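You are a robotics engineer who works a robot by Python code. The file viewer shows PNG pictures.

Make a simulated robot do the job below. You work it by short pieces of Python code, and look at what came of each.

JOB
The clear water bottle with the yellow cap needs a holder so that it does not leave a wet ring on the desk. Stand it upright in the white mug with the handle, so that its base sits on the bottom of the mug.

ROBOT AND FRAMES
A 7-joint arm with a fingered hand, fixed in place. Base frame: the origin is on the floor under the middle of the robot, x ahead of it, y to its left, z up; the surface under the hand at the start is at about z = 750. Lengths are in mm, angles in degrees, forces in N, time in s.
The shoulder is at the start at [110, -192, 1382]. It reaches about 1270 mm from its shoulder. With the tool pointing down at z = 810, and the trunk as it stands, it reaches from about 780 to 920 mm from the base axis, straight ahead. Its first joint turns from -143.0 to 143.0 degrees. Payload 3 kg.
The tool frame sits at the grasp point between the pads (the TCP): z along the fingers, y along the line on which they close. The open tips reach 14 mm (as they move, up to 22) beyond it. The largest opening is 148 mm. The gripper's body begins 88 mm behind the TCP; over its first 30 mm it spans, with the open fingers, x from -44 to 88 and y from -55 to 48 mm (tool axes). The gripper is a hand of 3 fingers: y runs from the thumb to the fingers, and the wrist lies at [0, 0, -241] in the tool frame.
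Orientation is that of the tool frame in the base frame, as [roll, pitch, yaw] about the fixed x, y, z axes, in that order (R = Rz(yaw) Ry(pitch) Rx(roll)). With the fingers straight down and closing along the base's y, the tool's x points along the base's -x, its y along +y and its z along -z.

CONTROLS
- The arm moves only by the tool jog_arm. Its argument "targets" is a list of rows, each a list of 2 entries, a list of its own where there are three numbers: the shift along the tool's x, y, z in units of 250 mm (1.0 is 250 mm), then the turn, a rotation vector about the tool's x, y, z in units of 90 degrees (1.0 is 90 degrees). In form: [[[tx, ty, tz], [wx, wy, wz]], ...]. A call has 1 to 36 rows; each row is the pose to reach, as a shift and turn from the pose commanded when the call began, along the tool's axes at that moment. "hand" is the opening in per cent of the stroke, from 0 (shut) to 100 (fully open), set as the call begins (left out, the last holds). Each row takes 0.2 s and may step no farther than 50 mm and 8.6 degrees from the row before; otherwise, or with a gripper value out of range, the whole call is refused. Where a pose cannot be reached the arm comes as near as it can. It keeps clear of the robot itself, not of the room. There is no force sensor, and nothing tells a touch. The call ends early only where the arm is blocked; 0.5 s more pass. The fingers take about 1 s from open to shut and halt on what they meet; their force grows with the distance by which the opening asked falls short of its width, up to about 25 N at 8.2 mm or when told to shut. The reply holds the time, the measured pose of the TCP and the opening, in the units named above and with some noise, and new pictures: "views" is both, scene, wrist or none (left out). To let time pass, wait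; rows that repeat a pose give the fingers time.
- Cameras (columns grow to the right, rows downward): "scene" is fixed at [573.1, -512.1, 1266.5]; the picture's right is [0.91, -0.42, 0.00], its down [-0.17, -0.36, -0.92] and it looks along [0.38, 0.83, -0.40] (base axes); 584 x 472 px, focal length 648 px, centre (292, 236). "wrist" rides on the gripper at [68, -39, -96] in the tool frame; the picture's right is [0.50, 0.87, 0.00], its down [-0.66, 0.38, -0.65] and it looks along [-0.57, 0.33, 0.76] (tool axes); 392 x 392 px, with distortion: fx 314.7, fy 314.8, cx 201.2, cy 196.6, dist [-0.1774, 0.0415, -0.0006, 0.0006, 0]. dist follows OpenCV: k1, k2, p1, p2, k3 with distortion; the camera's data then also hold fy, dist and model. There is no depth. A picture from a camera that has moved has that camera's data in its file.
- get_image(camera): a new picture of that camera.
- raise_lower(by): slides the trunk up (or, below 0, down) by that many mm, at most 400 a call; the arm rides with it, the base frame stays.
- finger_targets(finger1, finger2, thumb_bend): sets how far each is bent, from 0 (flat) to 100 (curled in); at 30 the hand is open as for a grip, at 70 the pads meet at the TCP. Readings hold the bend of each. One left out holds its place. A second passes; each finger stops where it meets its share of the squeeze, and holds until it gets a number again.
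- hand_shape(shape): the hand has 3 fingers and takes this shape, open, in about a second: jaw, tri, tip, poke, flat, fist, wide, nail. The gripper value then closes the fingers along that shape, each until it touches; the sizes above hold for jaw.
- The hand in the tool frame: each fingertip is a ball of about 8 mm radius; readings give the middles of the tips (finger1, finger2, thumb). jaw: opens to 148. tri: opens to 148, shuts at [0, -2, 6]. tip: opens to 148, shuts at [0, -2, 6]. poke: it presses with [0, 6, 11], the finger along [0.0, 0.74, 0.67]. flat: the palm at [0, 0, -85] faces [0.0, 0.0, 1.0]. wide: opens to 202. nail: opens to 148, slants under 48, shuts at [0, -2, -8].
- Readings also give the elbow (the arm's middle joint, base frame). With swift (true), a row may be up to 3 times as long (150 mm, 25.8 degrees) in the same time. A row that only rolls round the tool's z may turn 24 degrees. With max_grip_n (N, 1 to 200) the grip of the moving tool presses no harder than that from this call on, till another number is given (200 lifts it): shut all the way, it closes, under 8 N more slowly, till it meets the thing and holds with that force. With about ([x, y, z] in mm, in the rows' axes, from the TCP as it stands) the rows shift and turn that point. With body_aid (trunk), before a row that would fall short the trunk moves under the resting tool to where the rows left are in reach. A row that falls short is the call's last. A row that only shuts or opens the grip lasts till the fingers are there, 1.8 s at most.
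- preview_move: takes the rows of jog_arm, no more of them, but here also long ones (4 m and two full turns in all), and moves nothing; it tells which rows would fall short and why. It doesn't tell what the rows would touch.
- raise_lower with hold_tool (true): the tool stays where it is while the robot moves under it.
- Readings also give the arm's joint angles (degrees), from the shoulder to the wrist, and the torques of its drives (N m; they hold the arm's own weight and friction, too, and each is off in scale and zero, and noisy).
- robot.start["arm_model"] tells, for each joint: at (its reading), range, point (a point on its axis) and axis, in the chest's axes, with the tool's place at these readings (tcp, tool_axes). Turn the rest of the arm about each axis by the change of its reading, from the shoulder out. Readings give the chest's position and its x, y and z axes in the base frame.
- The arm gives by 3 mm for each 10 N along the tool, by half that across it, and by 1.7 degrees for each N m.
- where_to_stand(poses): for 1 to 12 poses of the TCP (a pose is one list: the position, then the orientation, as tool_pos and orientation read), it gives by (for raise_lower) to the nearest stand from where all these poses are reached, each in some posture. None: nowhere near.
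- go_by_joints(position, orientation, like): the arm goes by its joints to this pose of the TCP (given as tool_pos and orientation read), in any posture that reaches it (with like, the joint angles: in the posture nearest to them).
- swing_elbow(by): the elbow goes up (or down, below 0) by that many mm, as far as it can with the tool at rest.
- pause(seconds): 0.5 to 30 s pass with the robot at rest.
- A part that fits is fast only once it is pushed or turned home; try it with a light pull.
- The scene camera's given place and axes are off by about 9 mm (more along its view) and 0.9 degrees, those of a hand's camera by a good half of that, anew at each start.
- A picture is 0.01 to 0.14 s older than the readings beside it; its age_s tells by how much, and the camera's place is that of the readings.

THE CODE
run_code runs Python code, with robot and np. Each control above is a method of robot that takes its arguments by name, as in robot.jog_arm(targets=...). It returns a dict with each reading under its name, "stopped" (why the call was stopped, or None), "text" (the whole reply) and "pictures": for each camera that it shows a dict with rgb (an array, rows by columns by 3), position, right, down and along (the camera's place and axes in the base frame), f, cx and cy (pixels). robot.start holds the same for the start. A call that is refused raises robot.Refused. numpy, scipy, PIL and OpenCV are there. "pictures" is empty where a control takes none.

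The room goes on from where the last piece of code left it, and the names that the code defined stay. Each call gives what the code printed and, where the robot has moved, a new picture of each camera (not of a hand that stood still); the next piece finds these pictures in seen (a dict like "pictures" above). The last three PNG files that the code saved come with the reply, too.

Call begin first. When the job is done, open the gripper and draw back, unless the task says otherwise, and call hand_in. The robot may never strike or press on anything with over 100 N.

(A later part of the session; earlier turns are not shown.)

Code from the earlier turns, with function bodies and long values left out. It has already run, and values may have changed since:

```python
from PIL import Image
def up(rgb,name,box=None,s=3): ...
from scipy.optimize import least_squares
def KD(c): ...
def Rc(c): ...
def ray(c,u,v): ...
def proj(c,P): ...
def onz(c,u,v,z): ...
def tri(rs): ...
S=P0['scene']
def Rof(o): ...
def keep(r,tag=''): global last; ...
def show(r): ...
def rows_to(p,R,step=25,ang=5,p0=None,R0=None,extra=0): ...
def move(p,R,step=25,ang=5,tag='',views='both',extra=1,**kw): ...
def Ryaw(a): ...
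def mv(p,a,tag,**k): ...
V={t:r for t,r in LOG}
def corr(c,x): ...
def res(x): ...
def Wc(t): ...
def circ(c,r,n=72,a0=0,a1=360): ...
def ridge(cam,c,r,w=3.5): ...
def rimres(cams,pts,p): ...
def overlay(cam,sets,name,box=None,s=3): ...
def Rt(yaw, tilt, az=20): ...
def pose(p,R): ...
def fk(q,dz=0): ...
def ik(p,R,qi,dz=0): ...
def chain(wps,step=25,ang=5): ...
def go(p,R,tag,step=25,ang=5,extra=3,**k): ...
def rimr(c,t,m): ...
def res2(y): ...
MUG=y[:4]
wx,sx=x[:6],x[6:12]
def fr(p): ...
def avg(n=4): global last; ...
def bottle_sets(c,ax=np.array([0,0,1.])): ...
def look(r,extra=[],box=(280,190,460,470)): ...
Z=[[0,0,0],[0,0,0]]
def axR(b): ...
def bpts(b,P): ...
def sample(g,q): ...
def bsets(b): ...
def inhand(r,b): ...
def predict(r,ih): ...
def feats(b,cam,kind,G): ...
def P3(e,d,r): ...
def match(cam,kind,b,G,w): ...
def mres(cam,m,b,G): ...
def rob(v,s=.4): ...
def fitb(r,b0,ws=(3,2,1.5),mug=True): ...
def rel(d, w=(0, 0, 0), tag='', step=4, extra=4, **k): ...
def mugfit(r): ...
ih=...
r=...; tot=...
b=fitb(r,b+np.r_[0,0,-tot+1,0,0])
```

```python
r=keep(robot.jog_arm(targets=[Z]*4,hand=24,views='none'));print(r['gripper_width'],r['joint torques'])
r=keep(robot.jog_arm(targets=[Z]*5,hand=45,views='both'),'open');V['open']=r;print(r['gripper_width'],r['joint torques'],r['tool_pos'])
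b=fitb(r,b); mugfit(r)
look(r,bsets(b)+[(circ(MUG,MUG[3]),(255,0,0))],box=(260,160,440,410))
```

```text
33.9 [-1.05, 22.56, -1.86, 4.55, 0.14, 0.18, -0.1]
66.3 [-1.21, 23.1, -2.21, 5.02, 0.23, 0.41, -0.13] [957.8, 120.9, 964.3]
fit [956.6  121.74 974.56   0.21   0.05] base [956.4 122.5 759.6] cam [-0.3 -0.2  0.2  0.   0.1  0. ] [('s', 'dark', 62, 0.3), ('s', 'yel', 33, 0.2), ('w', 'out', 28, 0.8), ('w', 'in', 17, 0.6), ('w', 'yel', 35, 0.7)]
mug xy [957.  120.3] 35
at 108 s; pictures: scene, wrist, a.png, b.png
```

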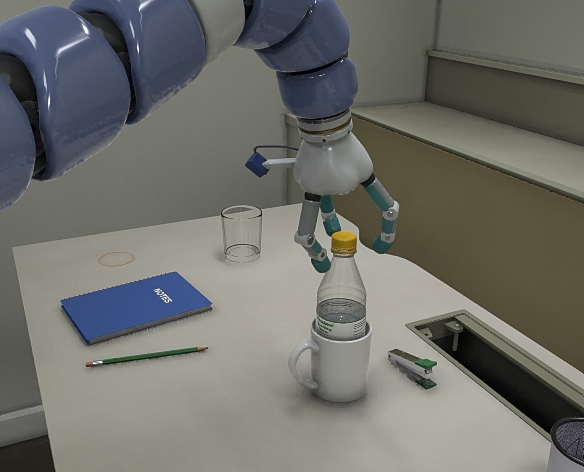

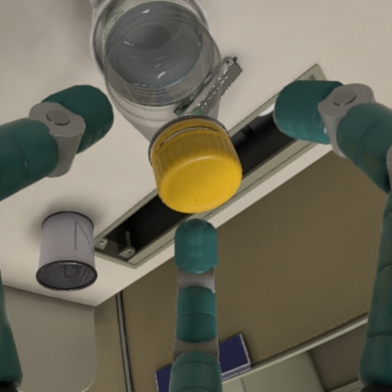

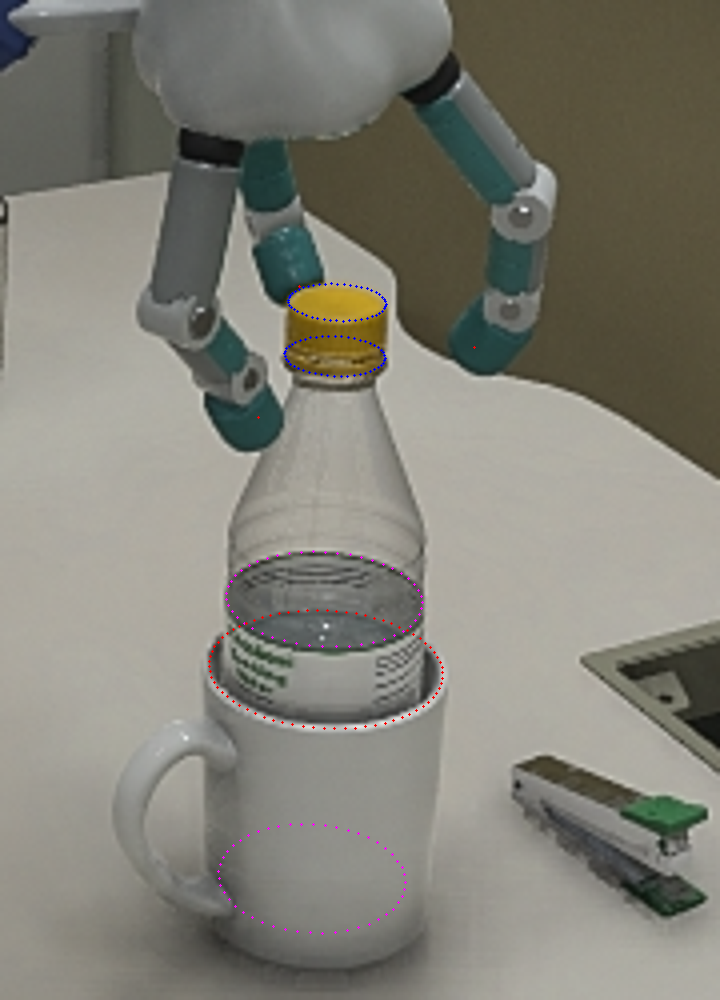

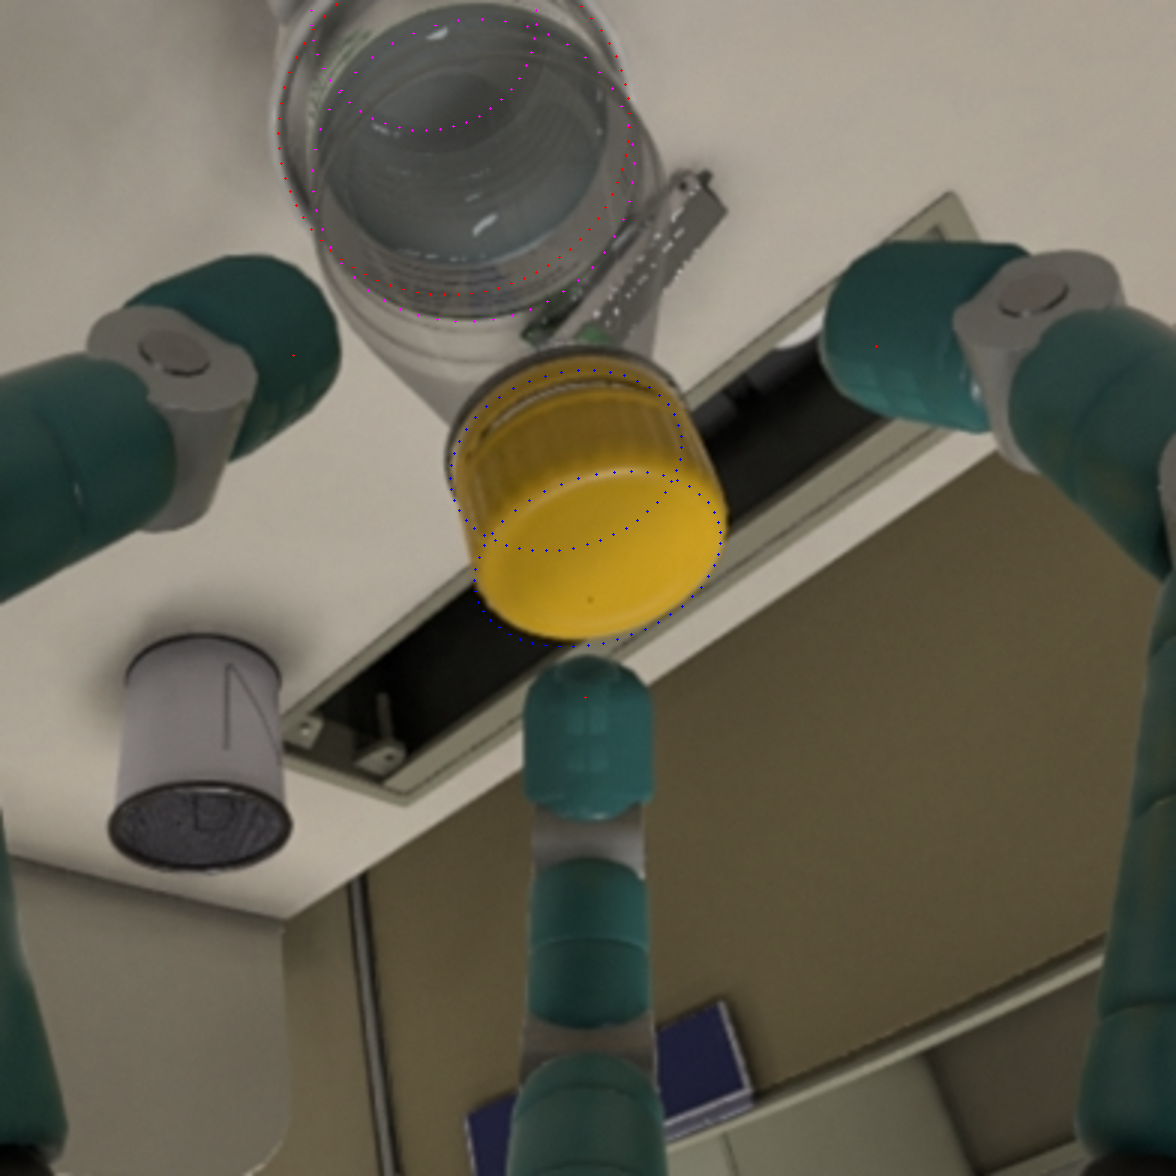

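```python
keep(robot.jog_arm(targets=[Z]*4,hand=100,views='none'))
r=rel([-3,-1,100],tag='up',step=12,extra=2)
print(robot.preview_move(targets=rows_to([860,0,1075],Ryaw(-10)))['text'])
r=go([860,0,1075],Ryaw(-10),'end',extra=3)
robot.pause(seconds=2)
r=keep(robot.jog_arm(targets=[Z],views='both'),'fin');mugfit(r)
b=fitb(r,b)
Image.fromarray(np.hstack([overlay(S,[],None,(0,170,584,472),1),overlay(r['pictures']['scene'],[],None,(0,170,584,472),1)])).save('a.png')
overlay(r['pictures']['scene'],[],'b.png',(270,215,450,420),5)
up(r['pictures']['wrist']['rgb'],'c.png',None,3)
```

```text
up None [955.8, 120.6, 1064.9] [164.4, 0.4, 110.3] 147.4 [-1.65, 22.44, -1.1, 5.51, 0.25, 0.28, -0.15]
every row is in reach
fingertips at the last pose, as now bent (base frame): [[798.0, 52.0, 1069.0], [937.0, 28.0, 1069.0], [845.0, -81.0, 1069.0]]
end None [858.6, -0.6, 1075.2] [179.8, 0.0, 169.8] err deg [ 0.2  -0.04 -0.2 ] 147.4 [25.5, 34.7, -25.6, 4.7, 12.4, -39.0, -49.1]
mug xy [957.1 120.4] 35
fit [957.78 123.96 973.13  -0.07  -0.09] base [958.1 123.7 758.1] cam [-0. -0. -0. -0.  0.  0.] [('s', 'dark', 62, 0.2), ('s', 'yel', 17, 0.2), ('w', 'out', 31, 0.2), ('w', 'in', 21, 0.2), ('w', 'yel', 38, 0.2)]
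at 118 s; pictures: scene, wrist, a.png, b.png, c.png
```

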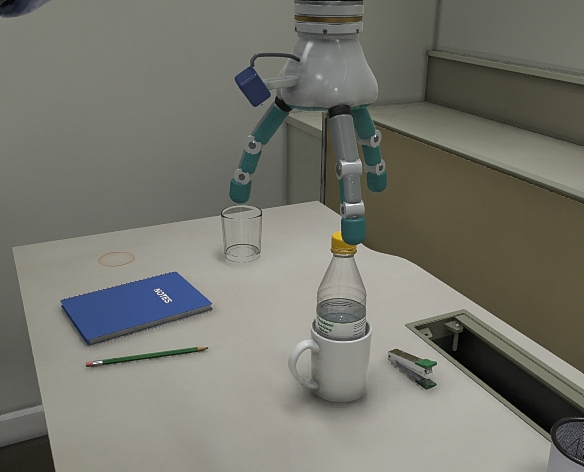

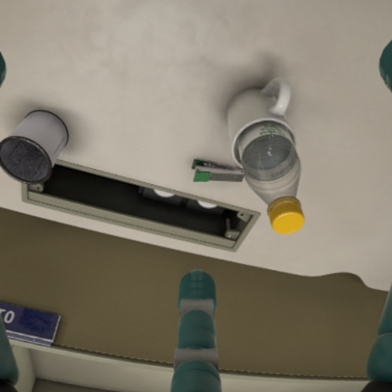

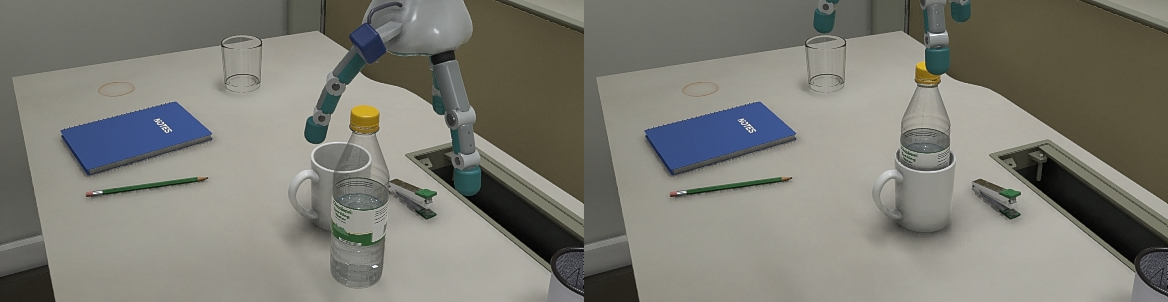

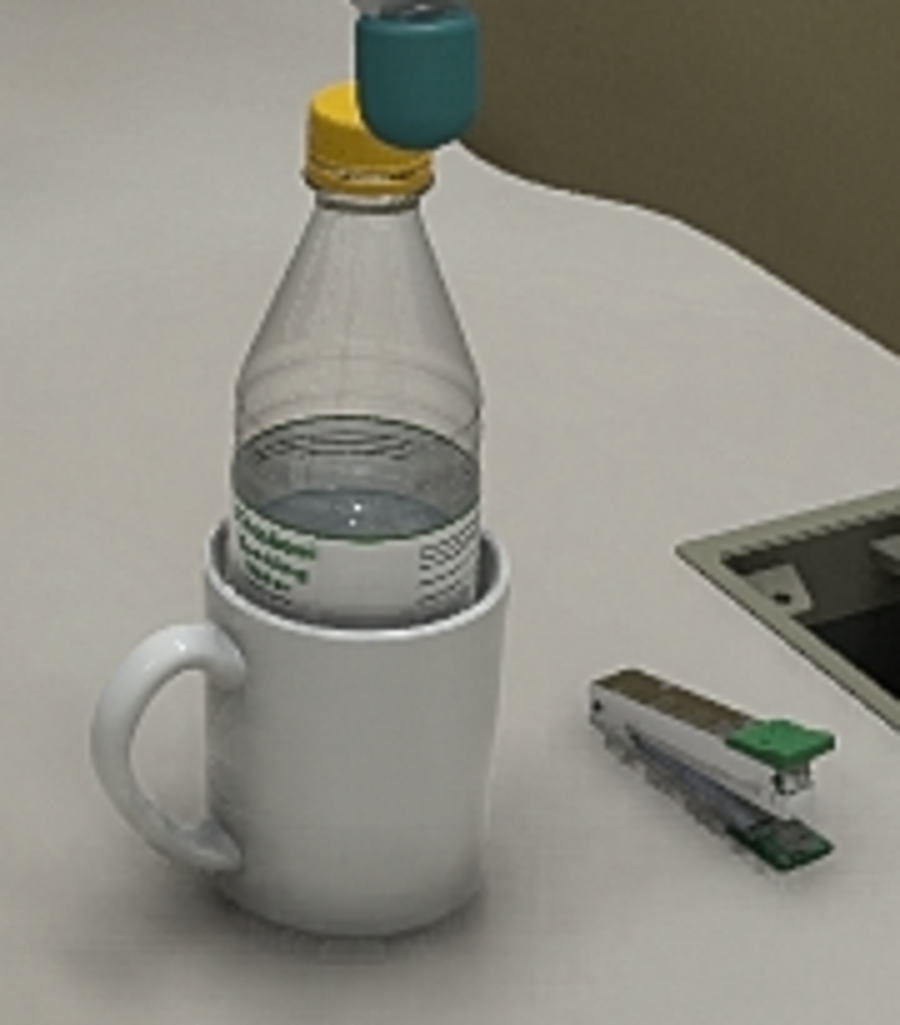

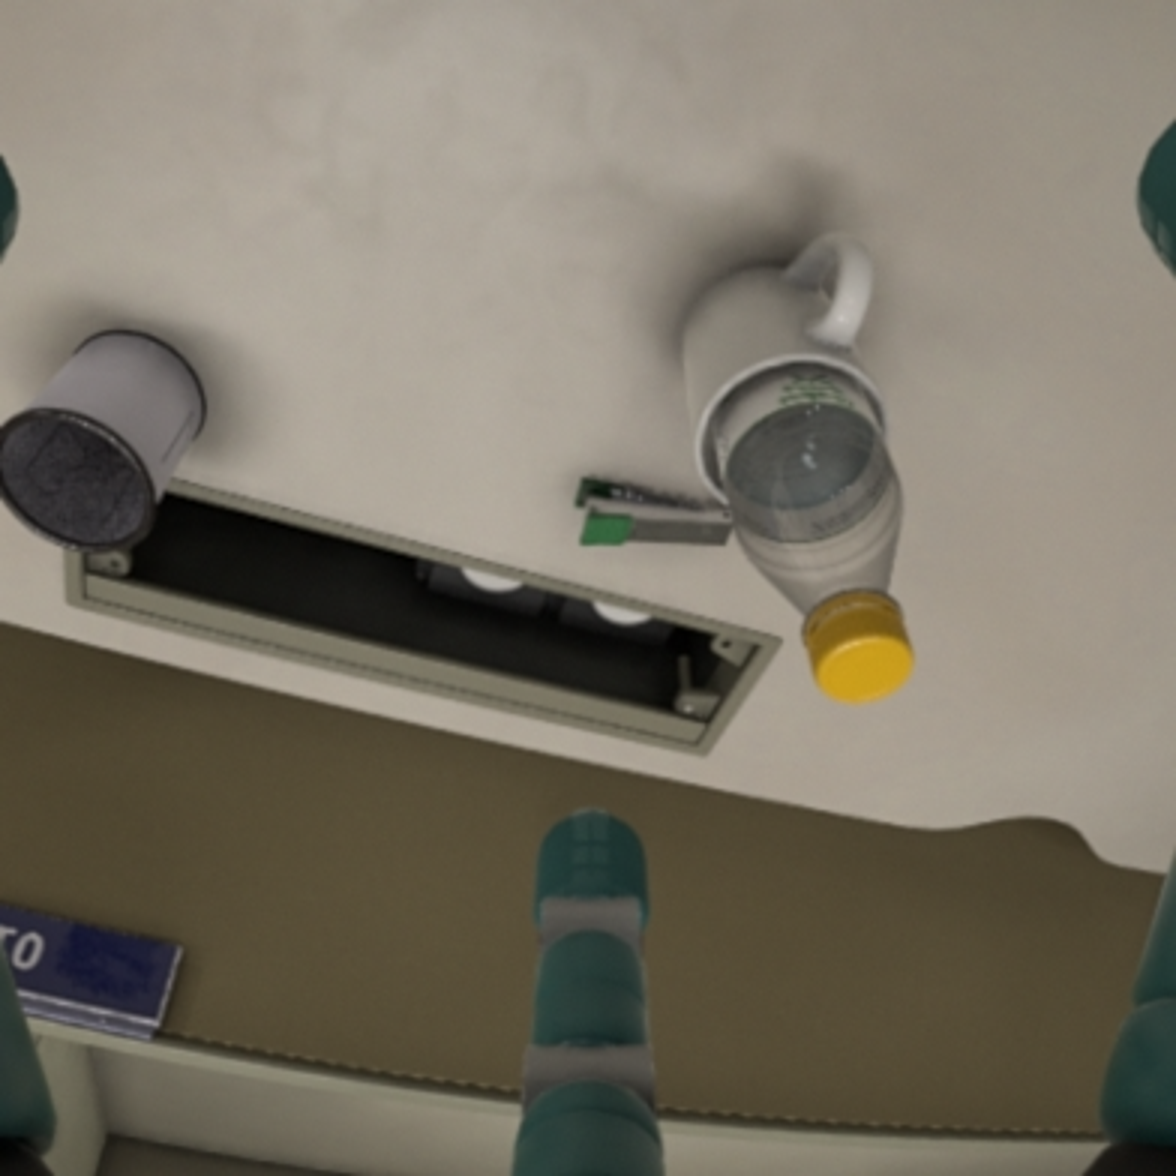

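Request:
hand_in()

```text
Handed in.
```

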